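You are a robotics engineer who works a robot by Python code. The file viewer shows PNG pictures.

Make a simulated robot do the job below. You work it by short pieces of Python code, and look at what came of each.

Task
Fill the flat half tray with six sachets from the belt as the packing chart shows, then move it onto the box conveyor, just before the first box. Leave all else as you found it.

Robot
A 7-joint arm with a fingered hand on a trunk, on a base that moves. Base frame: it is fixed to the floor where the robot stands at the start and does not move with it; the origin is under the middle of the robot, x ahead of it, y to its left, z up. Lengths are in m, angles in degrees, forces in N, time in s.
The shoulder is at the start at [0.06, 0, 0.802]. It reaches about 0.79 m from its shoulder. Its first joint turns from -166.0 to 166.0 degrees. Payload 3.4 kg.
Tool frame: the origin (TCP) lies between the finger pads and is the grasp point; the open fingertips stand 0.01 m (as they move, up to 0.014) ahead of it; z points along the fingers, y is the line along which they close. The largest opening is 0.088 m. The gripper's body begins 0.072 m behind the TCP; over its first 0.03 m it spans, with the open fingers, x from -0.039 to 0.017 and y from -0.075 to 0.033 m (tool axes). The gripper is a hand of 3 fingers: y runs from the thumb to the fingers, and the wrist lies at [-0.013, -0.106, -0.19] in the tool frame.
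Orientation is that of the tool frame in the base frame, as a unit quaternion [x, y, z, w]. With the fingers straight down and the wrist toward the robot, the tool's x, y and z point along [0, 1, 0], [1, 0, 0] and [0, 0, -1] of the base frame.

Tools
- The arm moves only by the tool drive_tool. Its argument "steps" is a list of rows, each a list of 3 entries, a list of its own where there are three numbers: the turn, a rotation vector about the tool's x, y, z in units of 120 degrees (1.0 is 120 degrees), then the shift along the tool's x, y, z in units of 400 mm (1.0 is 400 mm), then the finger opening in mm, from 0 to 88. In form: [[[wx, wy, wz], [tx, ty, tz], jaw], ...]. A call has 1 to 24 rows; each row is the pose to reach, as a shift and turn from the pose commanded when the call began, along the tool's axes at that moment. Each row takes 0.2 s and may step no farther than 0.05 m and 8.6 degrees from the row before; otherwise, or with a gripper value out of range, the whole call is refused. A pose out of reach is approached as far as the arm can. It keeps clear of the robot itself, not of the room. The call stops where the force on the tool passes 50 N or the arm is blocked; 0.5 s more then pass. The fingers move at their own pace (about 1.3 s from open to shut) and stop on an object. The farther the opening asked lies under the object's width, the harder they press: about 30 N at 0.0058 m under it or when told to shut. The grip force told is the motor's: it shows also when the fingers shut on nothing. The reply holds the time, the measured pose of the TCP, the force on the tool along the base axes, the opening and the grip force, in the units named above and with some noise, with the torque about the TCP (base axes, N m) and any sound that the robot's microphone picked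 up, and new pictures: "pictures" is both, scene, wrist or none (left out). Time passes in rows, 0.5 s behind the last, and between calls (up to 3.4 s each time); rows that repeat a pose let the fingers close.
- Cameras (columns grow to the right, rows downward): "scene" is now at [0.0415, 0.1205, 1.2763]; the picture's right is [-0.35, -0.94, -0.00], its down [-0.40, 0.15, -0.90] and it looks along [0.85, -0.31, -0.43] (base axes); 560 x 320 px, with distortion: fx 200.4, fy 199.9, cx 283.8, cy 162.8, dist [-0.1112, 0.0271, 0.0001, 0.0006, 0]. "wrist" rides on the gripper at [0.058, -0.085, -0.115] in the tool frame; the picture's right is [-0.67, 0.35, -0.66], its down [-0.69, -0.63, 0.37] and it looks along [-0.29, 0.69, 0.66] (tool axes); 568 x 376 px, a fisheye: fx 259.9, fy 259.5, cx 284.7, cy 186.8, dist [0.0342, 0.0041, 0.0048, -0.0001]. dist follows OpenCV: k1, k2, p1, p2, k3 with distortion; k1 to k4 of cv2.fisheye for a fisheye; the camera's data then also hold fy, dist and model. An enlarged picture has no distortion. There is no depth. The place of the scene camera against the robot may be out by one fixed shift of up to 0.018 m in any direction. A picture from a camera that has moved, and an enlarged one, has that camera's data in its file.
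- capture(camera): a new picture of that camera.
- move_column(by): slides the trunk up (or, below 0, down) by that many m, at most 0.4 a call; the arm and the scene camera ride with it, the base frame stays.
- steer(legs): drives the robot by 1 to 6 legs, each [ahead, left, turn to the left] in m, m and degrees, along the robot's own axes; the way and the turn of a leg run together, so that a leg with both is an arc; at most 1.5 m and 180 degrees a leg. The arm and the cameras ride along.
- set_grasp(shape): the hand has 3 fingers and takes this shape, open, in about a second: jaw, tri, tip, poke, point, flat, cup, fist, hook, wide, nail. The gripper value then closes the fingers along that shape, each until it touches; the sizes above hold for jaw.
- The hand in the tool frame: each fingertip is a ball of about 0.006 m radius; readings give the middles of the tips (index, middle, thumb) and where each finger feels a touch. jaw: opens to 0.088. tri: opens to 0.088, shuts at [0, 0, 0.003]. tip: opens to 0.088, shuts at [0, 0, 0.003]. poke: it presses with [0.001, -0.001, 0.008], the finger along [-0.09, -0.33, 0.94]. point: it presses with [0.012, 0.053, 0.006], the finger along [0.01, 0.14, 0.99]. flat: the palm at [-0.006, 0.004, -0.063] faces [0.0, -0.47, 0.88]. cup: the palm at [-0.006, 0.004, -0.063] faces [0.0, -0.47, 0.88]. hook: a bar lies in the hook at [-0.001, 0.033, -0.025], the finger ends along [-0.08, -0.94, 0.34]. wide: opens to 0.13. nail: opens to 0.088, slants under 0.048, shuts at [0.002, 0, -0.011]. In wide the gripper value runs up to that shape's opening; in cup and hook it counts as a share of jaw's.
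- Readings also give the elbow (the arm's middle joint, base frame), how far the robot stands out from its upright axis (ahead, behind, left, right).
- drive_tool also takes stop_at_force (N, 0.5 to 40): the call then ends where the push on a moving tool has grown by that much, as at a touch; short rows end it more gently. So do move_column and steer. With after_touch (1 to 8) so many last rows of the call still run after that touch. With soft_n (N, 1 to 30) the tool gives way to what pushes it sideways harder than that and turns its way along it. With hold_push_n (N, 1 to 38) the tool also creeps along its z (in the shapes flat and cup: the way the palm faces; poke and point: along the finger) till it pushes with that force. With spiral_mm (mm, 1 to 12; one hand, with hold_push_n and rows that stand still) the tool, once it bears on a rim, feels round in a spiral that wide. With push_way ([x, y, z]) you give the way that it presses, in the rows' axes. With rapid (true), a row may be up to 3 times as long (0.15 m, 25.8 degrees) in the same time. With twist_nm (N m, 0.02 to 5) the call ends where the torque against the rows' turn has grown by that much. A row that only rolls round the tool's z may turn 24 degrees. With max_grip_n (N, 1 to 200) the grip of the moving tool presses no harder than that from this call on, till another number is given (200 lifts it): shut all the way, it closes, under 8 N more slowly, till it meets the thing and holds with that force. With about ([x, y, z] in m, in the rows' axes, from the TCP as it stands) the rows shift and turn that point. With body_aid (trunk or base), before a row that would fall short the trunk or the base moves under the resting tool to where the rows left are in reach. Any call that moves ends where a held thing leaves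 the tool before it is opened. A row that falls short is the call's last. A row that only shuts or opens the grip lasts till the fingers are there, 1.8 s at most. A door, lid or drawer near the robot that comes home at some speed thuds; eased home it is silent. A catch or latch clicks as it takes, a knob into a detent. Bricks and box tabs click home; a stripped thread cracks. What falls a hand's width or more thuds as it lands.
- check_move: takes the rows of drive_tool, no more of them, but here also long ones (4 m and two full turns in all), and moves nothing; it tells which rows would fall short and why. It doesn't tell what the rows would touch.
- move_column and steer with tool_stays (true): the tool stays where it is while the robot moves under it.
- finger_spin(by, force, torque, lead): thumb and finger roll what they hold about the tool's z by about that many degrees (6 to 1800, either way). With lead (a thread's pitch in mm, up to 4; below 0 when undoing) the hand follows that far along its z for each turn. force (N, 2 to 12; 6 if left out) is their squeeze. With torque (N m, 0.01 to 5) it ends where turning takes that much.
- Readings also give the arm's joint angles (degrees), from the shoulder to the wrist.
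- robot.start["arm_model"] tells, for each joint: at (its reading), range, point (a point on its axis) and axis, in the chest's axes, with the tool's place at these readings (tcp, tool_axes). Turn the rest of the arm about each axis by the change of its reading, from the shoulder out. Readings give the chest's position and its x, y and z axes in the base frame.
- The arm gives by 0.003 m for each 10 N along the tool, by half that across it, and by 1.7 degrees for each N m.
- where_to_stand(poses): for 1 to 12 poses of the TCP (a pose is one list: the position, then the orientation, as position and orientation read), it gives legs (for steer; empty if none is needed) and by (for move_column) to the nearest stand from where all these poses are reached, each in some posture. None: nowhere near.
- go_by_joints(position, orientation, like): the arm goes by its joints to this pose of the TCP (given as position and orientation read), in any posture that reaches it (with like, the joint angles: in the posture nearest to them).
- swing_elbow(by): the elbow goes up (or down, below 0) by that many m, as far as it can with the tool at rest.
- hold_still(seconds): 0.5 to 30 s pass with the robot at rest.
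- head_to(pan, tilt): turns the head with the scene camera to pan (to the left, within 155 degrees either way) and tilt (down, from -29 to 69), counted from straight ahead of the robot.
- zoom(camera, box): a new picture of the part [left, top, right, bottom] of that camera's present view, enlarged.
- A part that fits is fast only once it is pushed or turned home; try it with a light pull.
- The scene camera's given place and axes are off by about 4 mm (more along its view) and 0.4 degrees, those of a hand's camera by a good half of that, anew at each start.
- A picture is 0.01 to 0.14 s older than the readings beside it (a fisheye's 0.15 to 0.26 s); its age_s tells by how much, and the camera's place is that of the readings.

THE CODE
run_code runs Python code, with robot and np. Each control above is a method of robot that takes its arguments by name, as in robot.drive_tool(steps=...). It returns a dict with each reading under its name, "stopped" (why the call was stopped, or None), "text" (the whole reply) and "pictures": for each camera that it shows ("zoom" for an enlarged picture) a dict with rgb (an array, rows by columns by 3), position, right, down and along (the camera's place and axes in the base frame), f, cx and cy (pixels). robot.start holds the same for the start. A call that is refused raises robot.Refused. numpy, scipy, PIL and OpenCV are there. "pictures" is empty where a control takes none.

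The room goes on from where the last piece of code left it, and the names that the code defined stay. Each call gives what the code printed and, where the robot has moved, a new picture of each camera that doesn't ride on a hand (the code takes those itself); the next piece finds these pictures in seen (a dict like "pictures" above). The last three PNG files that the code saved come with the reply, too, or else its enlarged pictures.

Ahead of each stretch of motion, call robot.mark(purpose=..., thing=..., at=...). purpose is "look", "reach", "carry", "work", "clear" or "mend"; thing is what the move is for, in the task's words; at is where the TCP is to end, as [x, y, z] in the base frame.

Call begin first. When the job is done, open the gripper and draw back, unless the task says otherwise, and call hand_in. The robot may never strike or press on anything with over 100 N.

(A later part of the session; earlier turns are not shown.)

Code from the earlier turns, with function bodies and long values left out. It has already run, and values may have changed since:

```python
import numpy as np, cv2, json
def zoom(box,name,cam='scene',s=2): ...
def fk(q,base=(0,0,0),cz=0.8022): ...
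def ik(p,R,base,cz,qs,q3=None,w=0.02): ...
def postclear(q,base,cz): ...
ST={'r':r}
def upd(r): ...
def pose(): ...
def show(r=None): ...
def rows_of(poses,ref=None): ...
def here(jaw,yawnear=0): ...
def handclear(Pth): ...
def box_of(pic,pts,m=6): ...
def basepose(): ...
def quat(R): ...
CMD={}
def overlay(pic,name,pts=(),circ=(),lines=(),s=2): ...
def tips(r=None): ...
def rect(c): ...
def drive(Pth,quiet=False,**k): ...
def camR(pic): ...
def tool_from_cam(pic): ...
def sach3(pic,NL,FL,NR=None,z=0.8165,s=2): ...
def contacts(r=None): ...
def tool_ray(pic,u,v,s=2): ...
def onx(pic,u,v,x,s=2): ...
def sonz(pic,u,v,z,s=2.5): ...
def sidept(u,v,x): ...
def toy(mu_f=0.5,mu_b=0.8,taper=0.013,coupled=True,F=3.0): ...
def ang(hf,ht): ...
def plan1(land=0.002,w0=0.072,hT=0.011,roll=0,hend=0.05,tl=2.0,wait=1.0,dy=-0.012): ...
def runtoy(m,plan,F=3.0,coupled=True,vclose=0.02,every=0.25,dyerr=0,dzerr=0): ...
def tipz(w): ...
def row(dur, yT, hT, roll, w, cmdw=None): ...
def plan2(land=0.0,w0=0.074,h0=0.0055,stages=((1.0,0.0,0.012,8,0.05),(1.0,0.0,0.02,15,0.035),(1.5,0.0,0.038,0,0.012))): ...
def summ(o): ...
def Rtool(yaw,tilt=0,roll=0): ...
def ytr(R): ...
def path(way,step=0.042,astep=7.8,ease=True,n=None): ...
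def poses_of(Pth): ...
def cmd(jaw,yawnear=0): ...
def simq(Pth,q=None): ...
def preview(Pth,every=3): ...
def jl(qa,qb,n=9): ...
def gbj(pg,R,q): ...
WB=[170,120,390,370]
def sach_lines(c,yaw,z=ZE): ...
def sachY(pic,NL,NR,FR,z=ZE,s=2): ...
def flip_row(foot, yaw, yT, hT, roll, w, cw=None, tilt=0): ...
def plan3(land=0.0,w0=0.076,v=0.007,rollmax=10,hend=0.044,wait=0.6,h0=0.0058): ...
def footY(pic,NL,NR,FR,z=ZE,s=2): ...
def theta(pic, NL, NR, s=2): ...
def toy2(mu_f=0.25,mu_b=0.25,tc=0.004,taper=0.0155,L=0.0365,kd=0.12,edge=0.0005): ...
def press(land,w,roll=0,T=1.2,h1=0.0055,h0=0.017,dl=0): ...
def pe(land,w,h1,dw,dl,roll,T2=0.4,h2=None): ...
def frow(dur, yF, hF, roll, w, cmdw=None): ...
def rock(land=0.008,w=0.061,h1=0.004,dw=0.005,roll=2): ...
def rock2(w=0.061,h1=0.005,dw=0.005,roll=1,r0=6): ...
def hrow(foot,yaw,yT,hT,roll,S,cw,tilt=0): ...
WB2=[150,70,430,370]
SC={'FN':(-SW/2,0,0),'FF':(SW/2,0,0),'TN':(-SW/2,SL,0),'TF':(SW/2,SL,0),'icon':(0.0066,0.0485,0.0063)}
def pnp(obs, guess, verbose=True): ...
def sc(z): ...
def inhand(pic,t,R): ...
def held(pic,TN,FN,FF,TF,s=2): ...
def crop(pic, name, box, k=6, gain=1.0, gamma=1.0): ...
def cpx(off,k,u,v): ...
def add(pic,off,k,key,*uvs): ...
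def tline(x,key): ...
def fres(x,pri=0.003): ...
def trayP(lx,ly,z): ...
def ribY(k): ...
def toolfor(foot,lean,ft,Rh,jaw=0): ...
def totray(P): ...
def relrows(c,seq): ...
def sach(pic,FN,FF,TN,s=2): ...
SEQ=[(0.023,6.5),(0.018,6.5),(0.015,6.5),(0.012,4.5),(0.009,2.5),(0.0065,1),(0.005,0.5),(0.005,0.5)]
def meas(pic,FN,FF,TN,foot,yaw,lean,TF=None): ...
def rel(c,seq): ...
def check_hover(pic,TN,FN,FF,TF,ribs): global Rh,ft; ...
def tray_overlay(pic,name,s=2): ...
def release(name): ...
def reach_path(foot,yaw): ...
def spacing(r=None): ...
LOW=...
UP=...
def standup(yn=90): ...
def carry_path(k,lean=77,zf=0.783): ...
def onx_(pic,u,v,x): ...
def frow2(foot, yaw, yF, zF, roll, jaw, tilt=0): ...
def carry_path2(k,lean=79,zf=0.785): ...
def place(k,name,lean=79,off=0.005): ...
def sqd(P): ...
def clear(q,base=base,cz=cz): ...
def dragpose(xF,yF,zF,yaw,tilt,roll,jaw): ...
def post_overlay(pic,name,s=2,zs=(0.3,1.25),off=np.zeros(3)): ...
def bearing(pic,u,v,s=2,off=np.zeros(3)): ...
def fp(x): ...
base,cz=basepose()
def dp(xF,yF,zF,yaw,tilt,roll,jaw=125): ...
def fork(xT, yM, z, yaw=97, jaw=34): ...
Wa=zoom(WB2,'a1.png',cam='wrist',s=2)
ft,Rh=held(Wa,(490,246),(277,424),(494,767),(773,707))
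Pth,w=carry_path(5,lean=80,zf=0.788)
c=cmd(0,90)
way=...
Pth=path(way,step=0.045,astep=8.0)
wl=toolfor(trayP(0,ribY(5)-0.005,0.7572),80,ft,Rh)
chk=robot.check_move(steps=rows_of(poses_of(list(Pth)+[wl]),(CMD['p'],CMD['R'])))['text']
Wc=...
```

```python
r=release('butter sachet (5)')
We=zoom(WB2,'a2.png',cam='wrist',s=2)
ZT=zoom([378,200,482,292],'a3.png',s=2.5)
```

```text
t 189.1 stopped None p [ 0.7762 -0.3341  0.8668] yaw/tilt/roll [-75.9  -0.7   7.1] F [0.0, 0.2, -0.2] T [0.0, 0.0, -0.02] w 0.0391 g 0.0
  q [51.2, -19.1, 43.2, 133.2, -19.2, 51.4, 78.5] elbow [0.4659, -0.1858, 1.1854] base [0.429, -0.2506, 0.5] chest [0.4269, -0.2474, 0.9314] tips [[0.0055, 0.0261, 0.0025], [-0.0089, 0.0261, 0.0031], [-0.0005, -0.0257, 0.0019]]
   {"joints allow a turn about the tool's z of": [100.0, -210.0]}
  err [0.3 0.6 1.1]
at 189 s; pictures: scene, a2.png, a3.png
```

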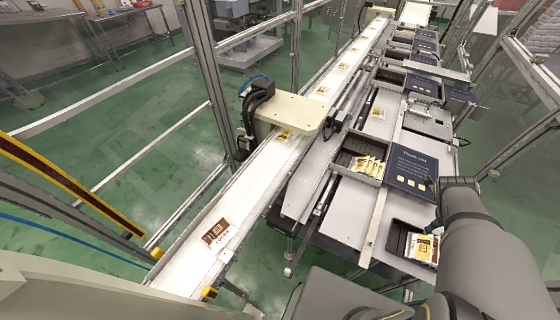

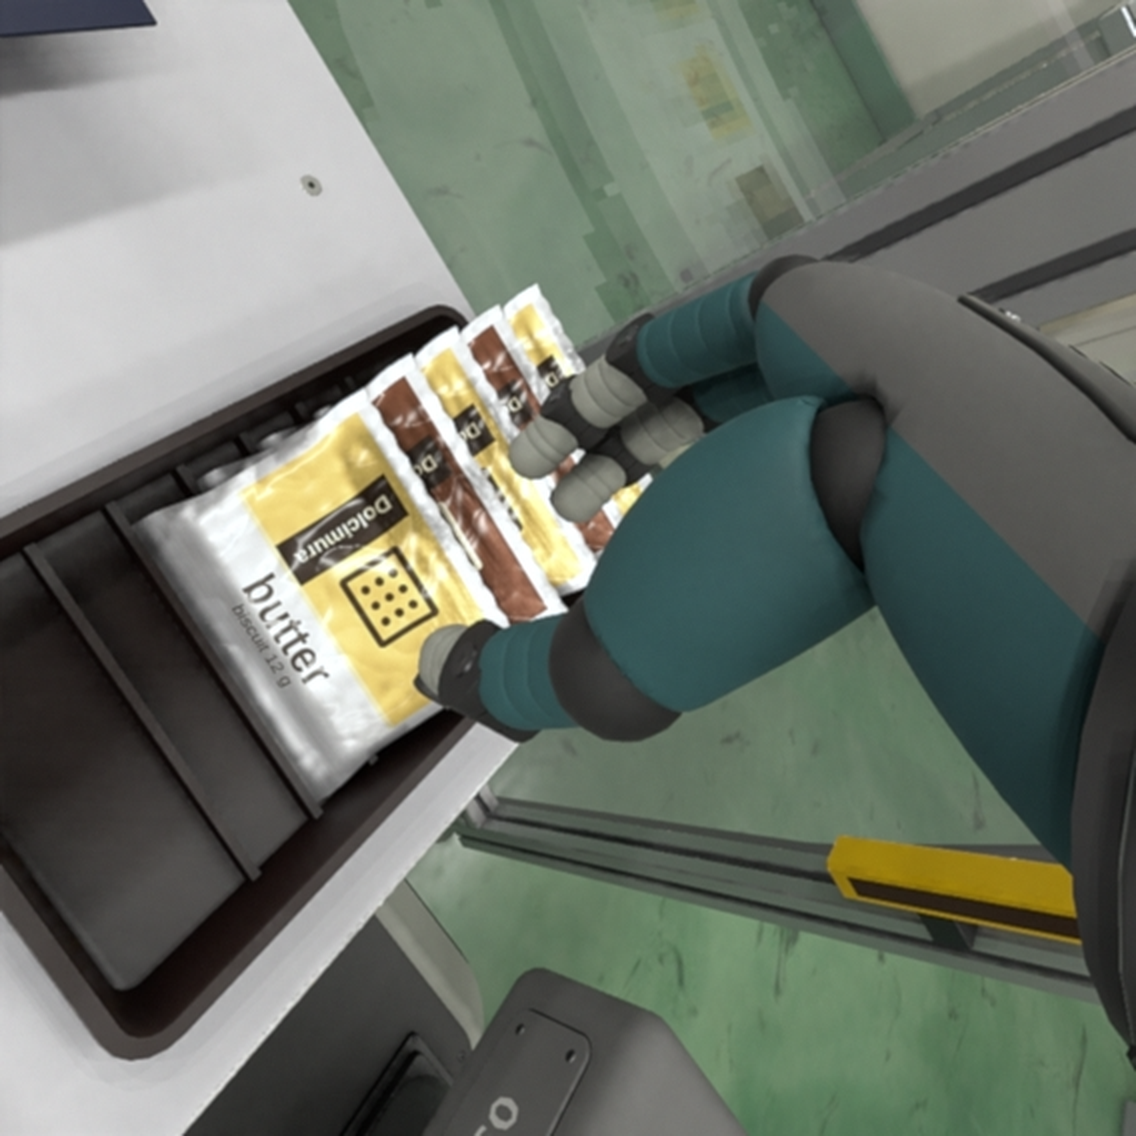

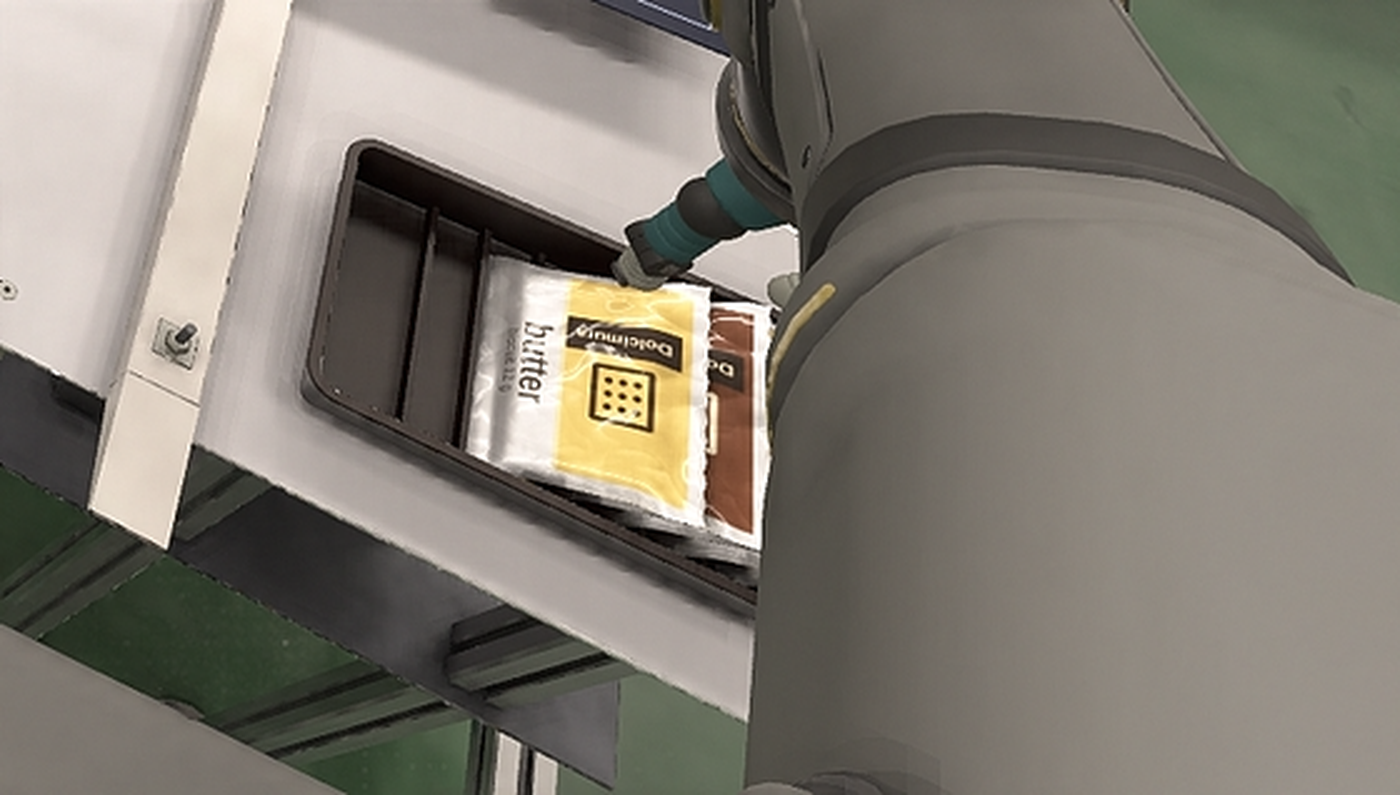

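```python
f6=np.array([0.5448,0.176]); y6=76.4
hv=hrow(f6,y6,0.007,0.028,6.5,0.0726,60); c=cmd(40,-90)
way=[c,[0.775,c[1]+0.11,0.90,c[3]+32,0,5,50],[0.74,-0.08,0.91,-3,0,3,60],[0.645,0.075,0.905,41,0,4,60],[hv[0]+0.01,hv[1]-0.022,0.872,y6-7,0,6,60],hv]
Pth=path(way,step=0.047,astep=8.3); print(len(Pth)); preview(Pth,5)
Q=simq(Pth); print(np.min([clear(q,base,cz) for q in Q],0))
```

```text
20
    1 [  0.776  -0.32    0.872 -71.333  -0.76    6.815] [ 48. -22.  42. 134. -17.  51.  74.] [ 0.46 -0.18  1.18] [0.302 0.302 0.503 0.546]
    6 [  0.77   -0.18    0.905 -31.12    0.      4.2  ] [ 21. -34.  37. 136.  -5.  48.  50.] [ 0.38 -0.18  1.16] [0.302 0.298 0.393 0.402]
    11 [ 0.72  -0.038  0.91   9.169  0.     3.1  ] [ -2. -32.  39. 135.   3.  42.  31.] [ 0.37 -0.23  1.17] [0.349 0.282 0.299 0.266]
    16 [ 0.621  0.111  0.901 49.464  0.     4.45 ] [-15. -15.  52. 123.   1.  36.  20.] [ 0.44 -0.23  1.19] [0.353 0.199 0.199 0.139]
    20 [ 0.555  0.218  0.837 76.4    0.     6.5  ] [-31.  27.  59. 106. -47.  36.  38.] [ 0.59 -0.15  1.16] [0.333 0.157 0.157 0.091]
every row is in reach
fingertips at the last pose, as now bent (base frame): [[0.556, 0.244, 0.831], [0.57, 0.241, 0.831], [0.549, 0.193, 0.838]]
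[0.201 0.116 0.11  0.069]
at 189 s; pictures: scene
```

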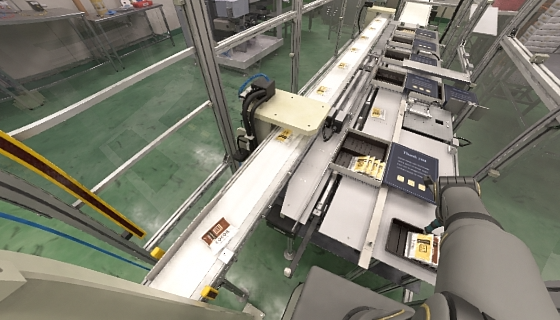

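```python
hv=hrow(f6,y6,0.007,0.046,6.5,0.0726,40); Rg=Rtool(*hv[3:6]); qa=np.array(ST['r']['joint angles'],float)
qb,e=ik(np.array(hv[:3]),Rg,base,cz,np.array([-60,15,10,108,10,30,-10.]),q3=10); print(np.round(hv,4),qb.round(1),round(e,2))
for t in np.linspace(0,1,11):
    q=qa+(qb-qa)*t; pp,RR,P,A=fk(q,base,cz); print('   ',pp.round(3),np.round(ytr(RR)),P[3].round(2),clear(q,base,cz))
```

```text
[ 0.555   0.2182  0.8549 76.4     0.      6.5    40.    ] [-71.7  14.4  10.  104.7  -9.6  31.1  11.7] 0.0
    [ 0.777 -0.334  0.866] [-76.  -1.   7.] [ 0.47 -0.18  1.19] [0.258 0.328 0.471 0.542]
    [ 0.805 -0.276  0.87 ] [-60.   0.  10.] [ 0.47 -0.2   1.19] [0.274 0.328 0.452 0.509]
    [ 0.821 -0.214  0.873] [-44.   2.  11.] [ 0.47 -0.22  1.19] [0.289 0.326 0.429 0.471]
    [ 0.826 -0.149  0.875] [-28.   3.  12.] [ 0.48 -0.23  1.19] [0.3   0.323 0.404 0.43 ]
    [ 0.819 -0.084  0.876] [-13.   4.  13.] [ 0.49 -0.23  1.19] [0.301 0.316 0.375 0.386]
    [ 0.8   -0.021  0.876] [ 2.  4. 12.] [ 0.5  -0.23  1.19] [0.292 0.304 0.342 0.34 ]
    [0.77  0.039 0.875] [18.  5. 12.] [ 0.52 -0.22  1.19] [0.275 0.284 0.305 0.291]
    [0.73  0.095 0.872] [32.  5. 11.] [ 0.52 -0.21  1.19] [0.254 0.253 0.263 0.24 ]
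    [0.68  0.145 0.867] [47.  4.  9.] [ 0.53 -0.19  1.18] [0.227 0.214 0.217 0.186]
    [0.622 0.186 0.862] [62.  2.  8.] [ 0.52 -0.17  1.18] [0.196 0.167 0.167 0.129]
    [0.555 0.218 0.855] [76.  0.  7.] [ 0.51 -0.15  1.18] [0.162 0.115 0.11  0.069]
at 189 s; pictures: none, as the robot has not moved
```

```python
robot.mark(purpose='reach',thing='cocoa sachet (6)',at=[0.555,0.217,0.818])
r=gbj(hv[:3],Rg,qb)
Wa=zoom(WB,'a1.png',cam='wrist',s=2)
```

```text
t 192.6 stopped None p [0.5535 0.2198 0.8555] yaw/tilt/roll [76.5  0.   6.8] F [-0.5, -0.7, 0.3] T [0.03, 0.03, -0.02] w 0.0392 g 0.0
  q [-69.3, 14.6, 12.6, 104.3, -10.4, 31.6, 12.1] elbow [0.5163, -0.1546, 1.1756] base [0.429, -0.2506, 0.5] chest [0.4268, -0.2469, 0.9311] tips [[0.0055, 0.0261, 0.0025], [-0.0089, 0.0261, 0.0031], [-0.0005, -0.0257, 0.0019]]
at 193 s; pictures: scene, a1.png
```

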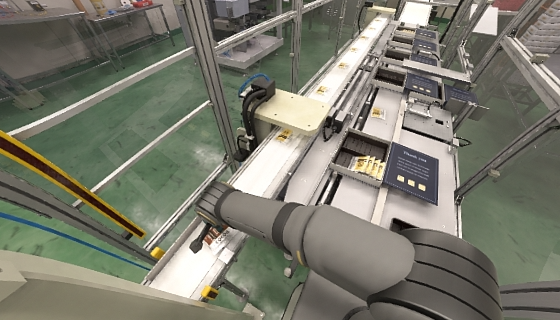

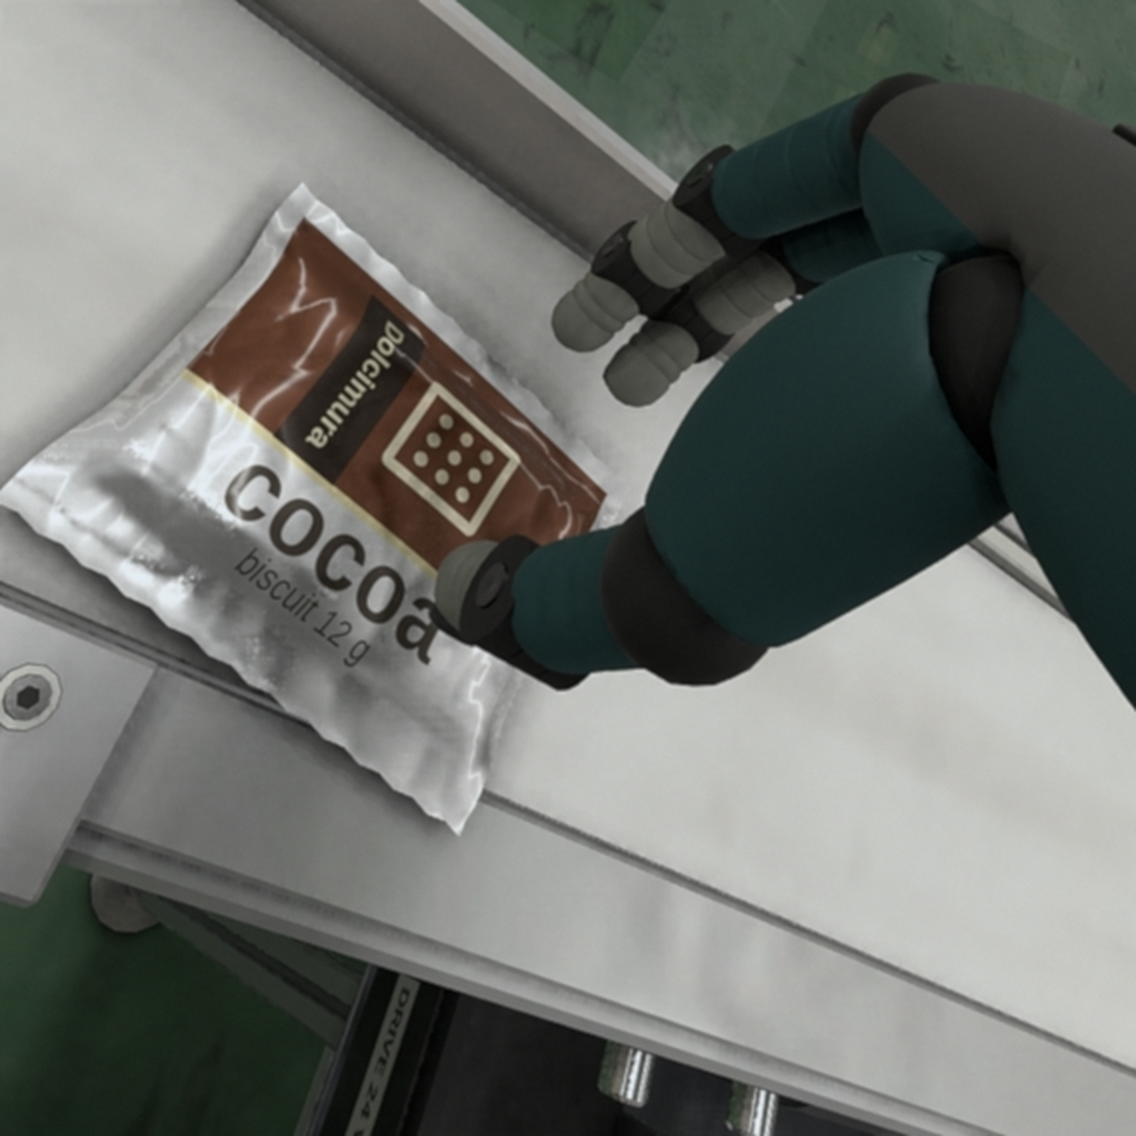

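```python
Wa=zoom([150,120,380,370],'a1.png',cam='wrist',s=2); print(tool_from_cam(Wa)[0].round(4))
```

```text
[0.5517 0.2183 0.8556]
at 193 s; pictures: a1.png
```

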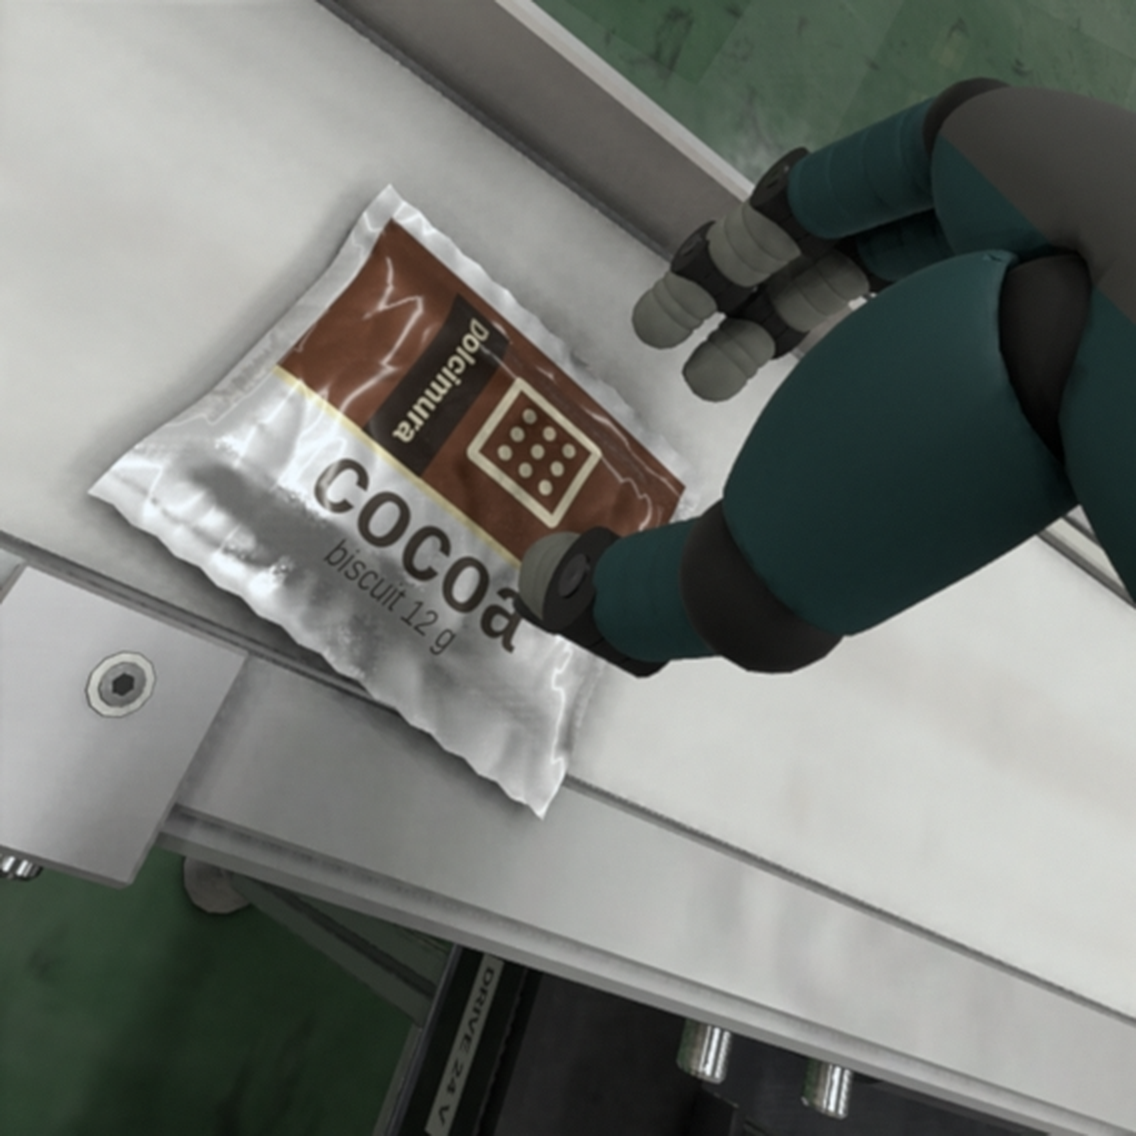

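```python
f6b,y6b=sach(Wa,(88,491),(542,820),(389,184))
f6=(f6b+np.array([0.5364,0.1773]))/2; y6=(y6b+76.2)/2
c=np.array(cmd(60,90)); hv=np.array(hrow(f6,y6,0.007,0.028,6.5,0.0726,60))
r=drive([c+(hv-c)*f for f in (0.35,0.75,1)])
Wa=zoom(WB,'a1.png',cam='wrist',s=2); print(tool_from_cam(Wa)[0].round(4))
```

```text
foot [0.5343 0.1766 0.8163] w 0.0931 l 0.0727 yaw -13.3 / -13.2
t 193.6 stopped None p [0.5461 0.2195 0.8368] yaw/tilt/roll [76.4 -0.   6.8] F [0.0, 0.1, 0.4] T [-0.03, 0.02, -0.02] w 0.0584 g 0.1
  q [-71.2, 16.1, 11.9, 106.0, -12.9, 28.6, 15.6] elbow [0.5104, -0.1465, 1.1733] base [0.429, -0.2506, 0.5] chest [0.4268, -0.2469, 0.9311] tips [[0.005, 0.0359, 0.0035], [-0.0091, 0.0359, 0.0032], [0.0004, -0.0382, 0.0021]]
   {"joints allow a turn about the tool's z of": [120.0, -130.0]}
  err [ 0.6  0.4 -0.1]
[0.5445 0.2189 0.8371]
at 194 s; pictures: scene, a1.png
```

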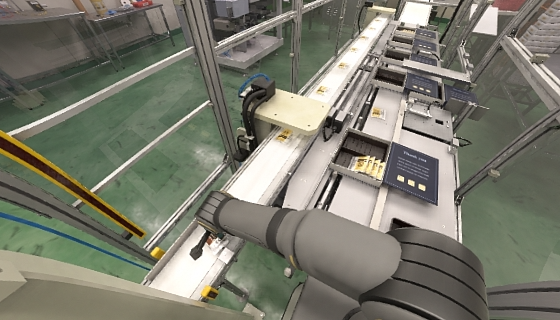

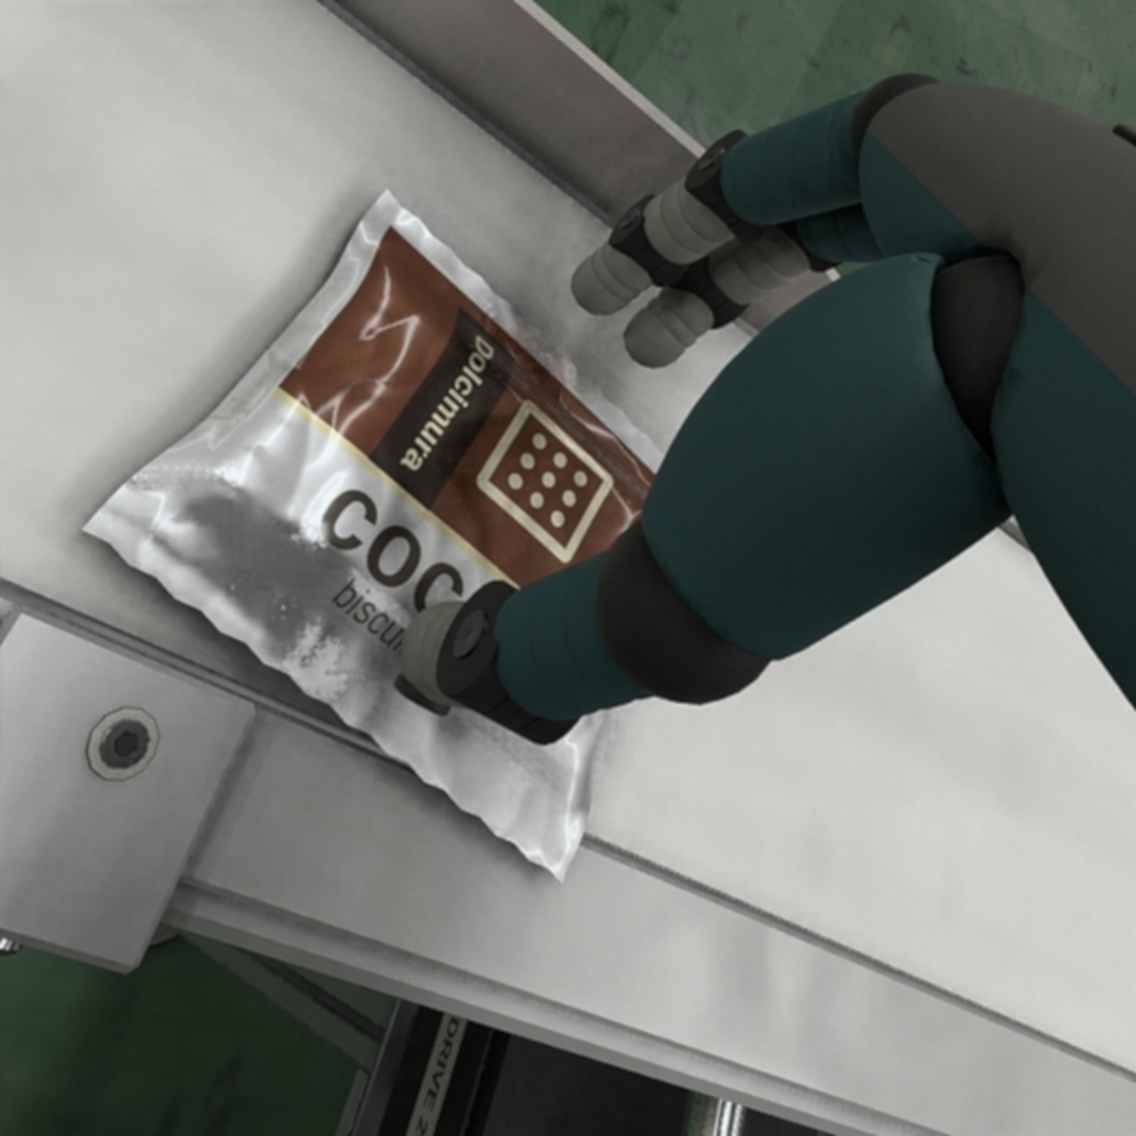

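```python
sach(Wa,(82,529),(563,883),(388,190))
Pth=[hrow(f6,y6,0.0068,h,ro,0.0726,60) for h,ro in SEQ]
r=drive(Pth); contacts(); print(np.round(tips(),4))
Wa=zoom(WB,'a1.png',cam='wrist',s=2)
```

```text
foot [0.5369 0.1752 0.8163] w 0.0926 l 0.0721 yaw -13.4 / -13.8
t 195.8 stopped None p [0.5446 0.2179 0.8219] yaw/tilt/roll [76.4 -0.2  1. ] F [-0.4, -3.7, 8.2] T [-0.32, 0.07, -0.01] w 0.0618 g 0.1
  q [-74.7, 14.8, 8.3, 112.9, -19.0, 17.4, 22.3] elbow [0.5069, -0.1508, 1.1747] base [0.429, -0.2506, 0.5] chest [0.4267, -0.2477, 0.9312] tips [[0.005, 0.0359, 0.0035], [-0.0091, 0.0359, 0.0032], [-0.0005, -0.0403, 0.0016]]
   {'touch': [None, None, [-0.0001, -0.0367, 0.0061]], "joints allow a turn about the tool's z of": [50.0, 0.0]}
  err [-0.9 -1.   4.2]
   index [0.005, 0.0359, 0.0035] None None
   middle [-0.0091, 0.0359, 0.0032] None None
   thumb [-0.0005, -0.0403, 0.0016] [-0.0001, -0.0367, 0.0061] [0.4 3.6 4.5]
[[0.5482 0.2539 0.8177]
 [0.5619 0.2506 0.8181]
 [0.5356 0.1786 0.821 ]]
at 196 s; pictures: scene, a1.png
```

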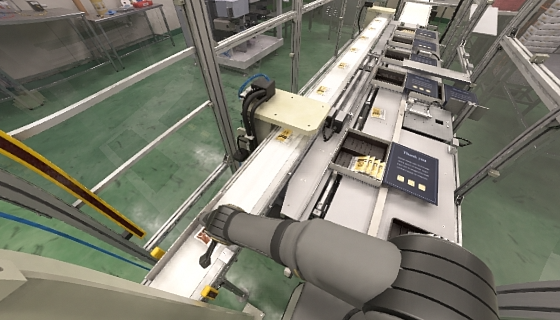

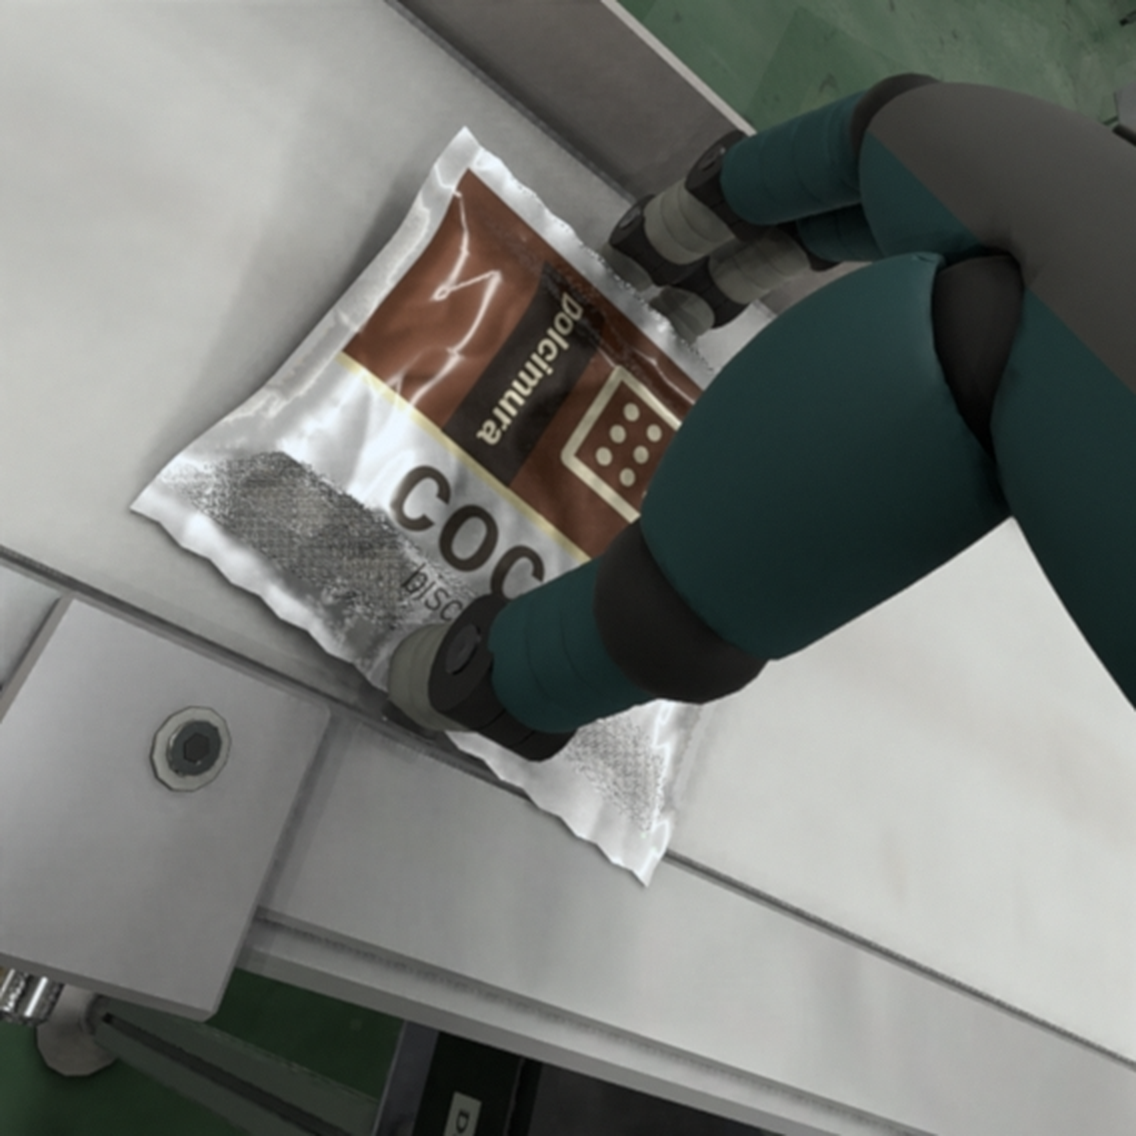

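```python
t_,R_=meas(Wa,(130,508),(646,887),(466,125),f6,y6,8)
for k in ('FN','FF','TN','TF'): print(k,(t_+R_@np.array(SC[k])).round(4))
p,Rt=tool_from_cam(Wa); print('far edge mid in tool',Rt.T@(t_+R_@[0,0.0728,0]-p),'foot in tool',Rt.T@(t_-p))
```

```text
foot [0.5394 0.1784 0.811 ] yaw -12.5 lean 14.1 skew -1.3 rms 0.0 edge z [np.float64(0.81), np.float64(0.8121)]
FN [0.494  0.1888 0.81  ]
FF [0.5848 0.1681 0.8121]
TN [0.5093 0.2577 0.8278]
TF [0.6001 0.237  0.8298]
far edge mid in tool [-0.0032  0.0296 -0.0088] foot in tool [-0.0042 -0.0408  0.01  ]
at 196 s; pictures: none, as the robot has not moved
```

```python
LOW6=[(0,0,0.5,22),(-0.0005,0.0005,0.5,22)]+LOW
r=drive(rel(cmd(60,90),LOW6),max_grip_n=10); contacts(); print('spacing',spacing())
Wa=zoom(WB2,'a1.png',cam='wrist',s=2)
```

```text
t 198.1 stopped None p [0.545  0.2147 0.8228] yaw/tilt/roll [76.5 -0.2  3. ] F [-0.7, 1.5, 3.2] T [-0.09, 0.04, 0.02] w 0.0332 g 5.5
  q [-73.4, 14.7, 9.6, 112.0, -17.2, 20.5, 20.2] elbow [0.5099, -0.1509, 1.1753] base [0.429, -0.2506, 0.5] chest [0.4267, -0.247, 0.9312] tips [[0.0053, 0.0255, 0.0037], [-0.0088, 0.0171, 0.0027], [-0.0004, -0.0241, 0.0024]]
   {'touch': [[0.0071, 0.03, -0.0301], [-0.0099, 0.0316, -0.0303], [0.0014, -0.0196, 0.0052]], "joints allow a turn about the tool's z of": [80.0, 0.0]}
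  err [0.7 0.7 1.1]
   index [0.0053, 0.0255, 0.0037] [0.0071, 0.03, -0.0301] [  1.8   4.5 -33.8]
   middle [-0.0088, 0.0171, 0.0027] [-0.0099, 0.0316, -0.0303] [ -1.1  14.5 -33. ]
   thumb [-0.0004, -0.0241, 0.0024] [0.0014, -0.0196, 0.0052] [1.8 4.5 2.8]
spacing 0.045399999999999996
at 198 s; pictures: scene, a1.png
```

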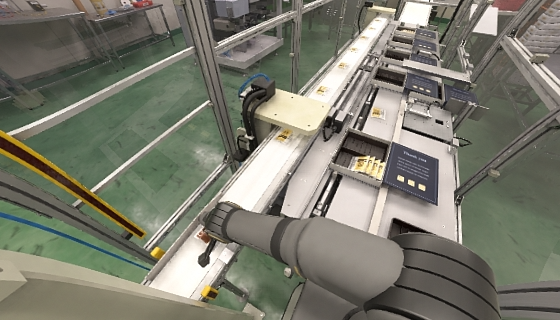

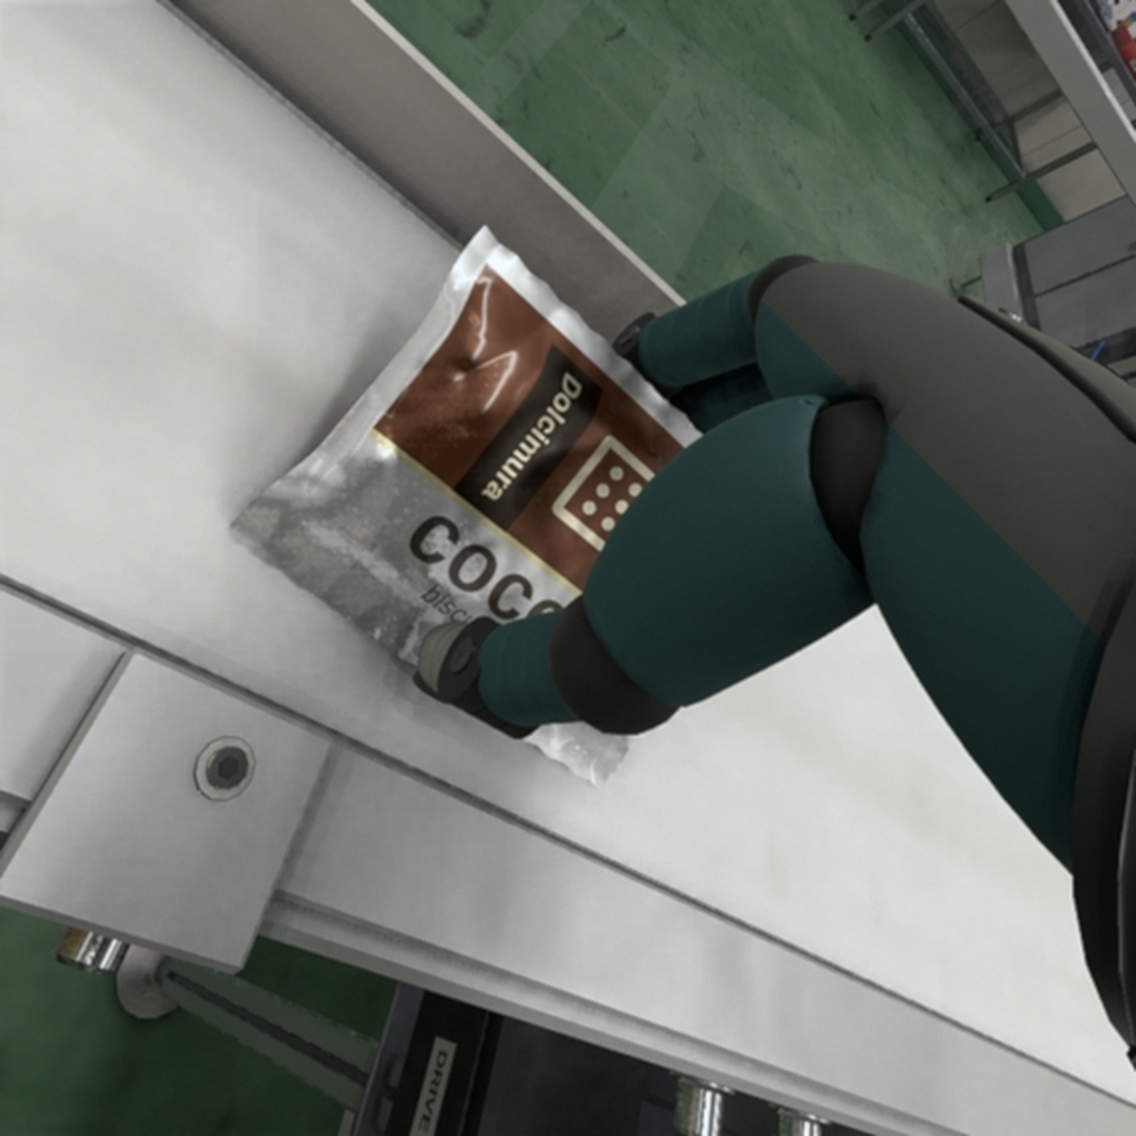

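```python
r=drive(rel(cmd(22,90),[(-0.0005,0.0005,3,18),(-0.001,0.001,3,18),(-0.0015,0.0015,3,18)]),max_grip_n=10); contacts(); print('spacing',spacing())
if spacing()<0.041 and not r['stopped']:
    c1=cmd(22,90)
    r=drive(rel(c1,[(dy*0.9,z-c1[2],ro,(14 if j==17 else j)) for dy,z,ro,j in UP]+[(-0.0108,0.852-c1[2],0,0)]),max_grip_n=7); contacts()
Wa=zoom(WB2,'a1.png',cam='wrist',s=2)
```

```text
t 199.3 stopped None p [0.5441 0.211  0.8251] yaw/tilt/roll [76.5 -0.3  3.1] F [-0.4, -2.4, 5.3] T [-0.14, 0.04, 0.01] w 0.0277 g 10.1
  q [-73.3, 14.0, 9.8, 112.4, -16.9, 20.8, 20.1] elbow [0.5075, -0.156, 1.1732] base [0.429, -0.2506, 0.5] chest [0.4267, -0.2473, 0.9312] tips [[0.0054, 0.0188, 0.0012], [-0.0088, 0.0118, 0.0022], [0.0003, -0.0198, 0.0021]]
   {'touch': [[0.0077, 0.0262, -0.0335], [-0.0103, 0.0279, -0.034], [0.0008, -0.0156, 0.0044]], "joints allow a turn about the tool's z of": [140.0, 0.0]}
  err [ 0.1 -1.5  1.9]
   index [0.0054, 0.0188, 0.0012] [0.0077, 0.0262, -0.0335] [  2.3   7.4 -34.7]
   middle [-0.0088, 0.0118, 0.0022] [-0.0103, 0.0279, -0.034] [ -1.5  16.1 -36.2]
   thumb [0.0003, -0.0198, 0.0021] [0.0008, -0.0156, 0.0044] [0.5 4.2 2.3]
spacing 0.035100000000000006
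t 202.5 stopped None p [0.5417 0.2021 0.8524] yaw/tilt/roll [76.4  0.1  0.2] F [-0.2, 0.5, 0.6] T [-0.01, 0.0, 0.0] w 0.0044 g 7.1
  q [-72.1, 7.6, 10.9, 115.7, -14.9, 20.6, 18.7] elbow [0.4999, -0.1793, 1.1836] base [0.429, -0.2506, 0.5] chest [0.4268, -0.247, 0.9311] tips [[0.0048, 0.008, 0.0038], [-0.0102, 0.0089, 0.0026], [-0.001, -0.0093, 0.0015]]
   {'mean force': [-0.02, 0.25, 0.41], 'touch': [[0.0043, 0.0045, 0.0026], [-0.0105, 0.0039, 0.0021], [-0.0015, -0.0044, 0.0035]], "joints allow a turn about the tool's z of": [0.0, 0.0]}
  err [0.3 0.1 0.4]
   index [0.0048, 0.008, 0.0038] [0.0043, 0.0045, 0.0026] [-0.5 -3.5 -1.2]
   middle [-0.0102, 0.0089, 0.0026] [-0.0105, 0.0039, 0.0021] [-0.3 -5.  -0.5]
   thumb [-0.001, -0.0093, 0.0015] [-0.0015, -0.0044, 0.0035] [-0.5  4.9  2. ]
at 203 s; pictures: scene, a1.png
```

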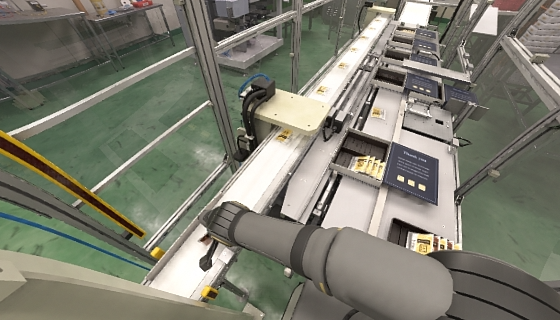

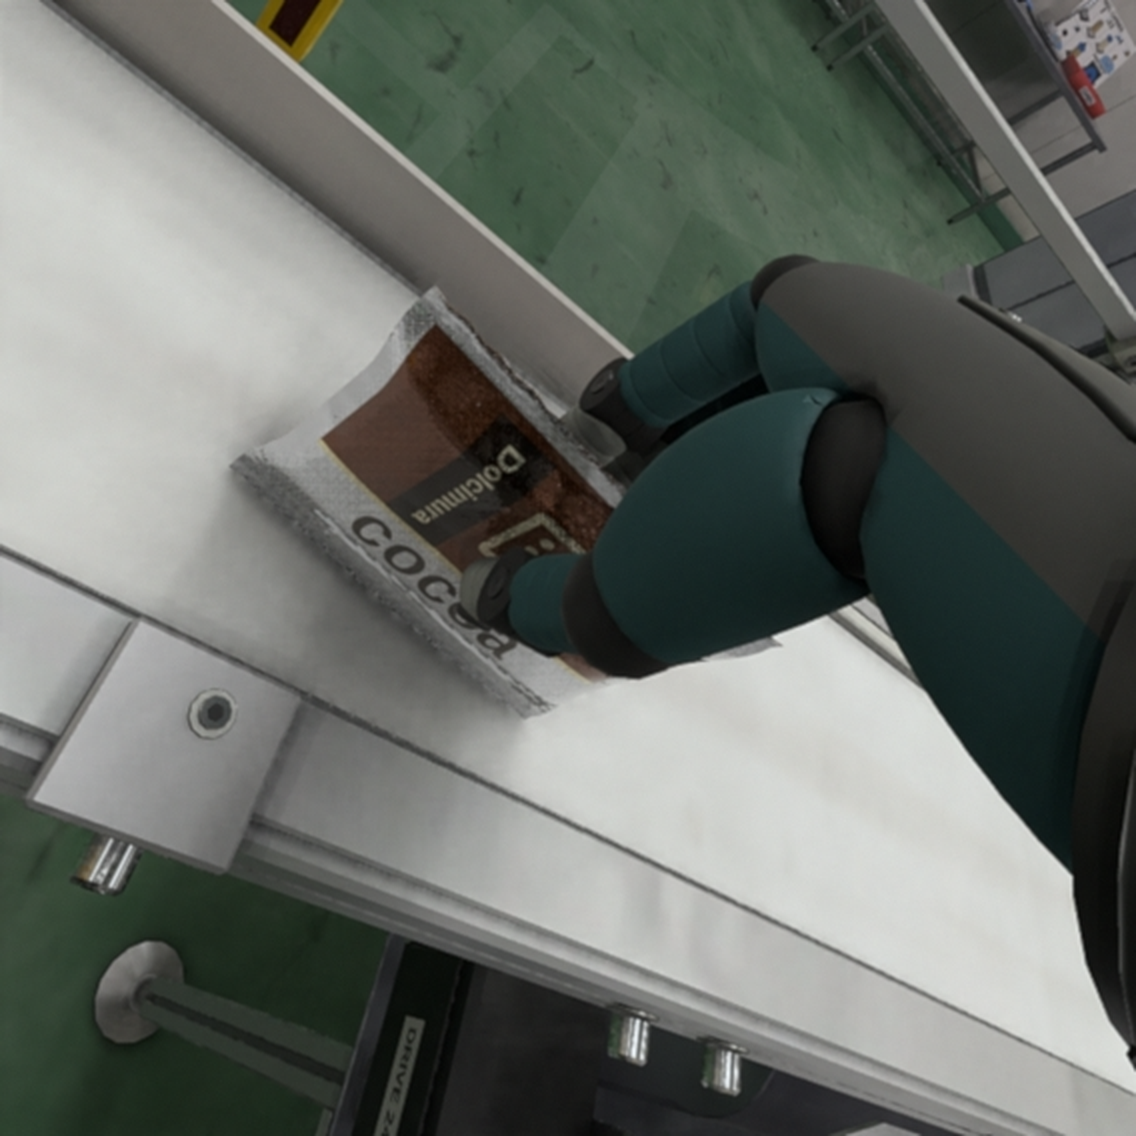

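```python
ft,Rh=held(Wa,(437,285),(228,466),(525,719),(782,646))
c=cmd(0,90); w=toolfor(trayP(0,ribY(6)-0.005,0.785),79,ft,Rh); w[3]=max(w[3],c[3]-177.5)
way=[c,[c[0]+0.015,c[1]-0.018,0.89,c[3]-9,0,2,0],[0.645,0.085,0.91,38,0,3,0],[0.745,-0.06,0.91,-14,0,4,0],[0.775,w[1]+0.11,0.895,w[3]+32,w[4]*0.6,w[5]*0.7,0],[w[0],w[1]+0.022,0.858,w[3]+7,w[4],w[5]*0.9,0],w]
Pth=path(way,step=0.047,astep=8.3); print(len(Pth),np.round(w,4)); Q=simq(Pth); print(Q[::5].round(0),Q[-1].round(0),np.min([clear(q,base,cz) for q in Q],0))
chk=robot.check_move(steps=rows_of(poses_of(Pth),(CMD['p'],CMD['R'])))['text']; print(chk[:200])
if chk.startswith('every row'):
    robot.mark(purpose='carry',thing='cocoa sachet (6)',at=[float(w[0]),float(w[1]),0.798])
    r=drive(Pth); contacts()
    Wc=zoom(WB2,'a1.png',cam='wrist',s=2)
    ZT=zoom([378,200,482,292],'a2.png',s=2.5)
```

```text
in hand: foot [ 0.0016 -0.0019  0.0419] rotvec [5.7 0.1 0.4] rms 0.07
22 [  0.7777  -0.3007   0.8265 -92.6487  -0.0881   5.3336   0.    ]
[[-73.   5.  10. 115. -17.  26.  24.]
 [-64. -14.   4. 126. -28.  43.  53.]
 [-50. -17.   1. 129. -35.  56.  77.]
 [-39. -15.  -3. 129. -37.  68. 100.]
 [-25.  -6. -16. 131. -37.  66. 118.]] [-24.  -3. -17. 132. -37.  63. 120.] [0.186 0.101 0.095 0.055]
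every row is in reach
fingertips at the last pose, as now bent (base frame): [[0.782, -0.309, 0.822], [0.767, -0.309, 0.823], [0.777, -0.292, 0.825]]
t 208.3 stopped None p [ 0.7785 -0.3006  0.8278] yaw/tilt/roll [-92.6  -0.3   5.3] F [0.0, -0.3, 0.3] T [-0.01, 0.0, 0.01] w 0.0029 g 7.1
  q [-21.2, -2.8, -14.3, 131.2, -36.1, 63.2, 120.1] elbow [0.5097, -0.2457, 1.1922] base [0.429, -0.2506, 0.5] chest [0.4271, -0.2475, 0.9313] tips [[0.0048, 0.008, 0.0038], [-0.0089, 0.0086, 0.0025], [-0.0003, -0.0084, 0.0033]]
   {'touch': [[0.0049, 0.0042, 0.0047], [-0.0089, 0.0036, 0.0023], [0.0005, -0.0041, 0.0029]], "joints allow a turn about the tool's z of": [140.0, -40.0]}
  err [0.8 0.1 1.3]
   index [0.0048, 0.008, 0.0038] [0.0049, 0.0042, 0.0047] [ 0.1 -3.8  0.9]
   middle [-0.0089, 0.0086, 0.0025] [-0.0089, 0.0036, 0.0023] [ 0.  -5.  -0.2]
   thumb [-0.0003, -0.0084, 0.0033] [0.0005, -0.0041, 0.0029] [ 0.8  4.3 -0.4]
at 208 s; pictures: scene, a1.png, a2.png
```

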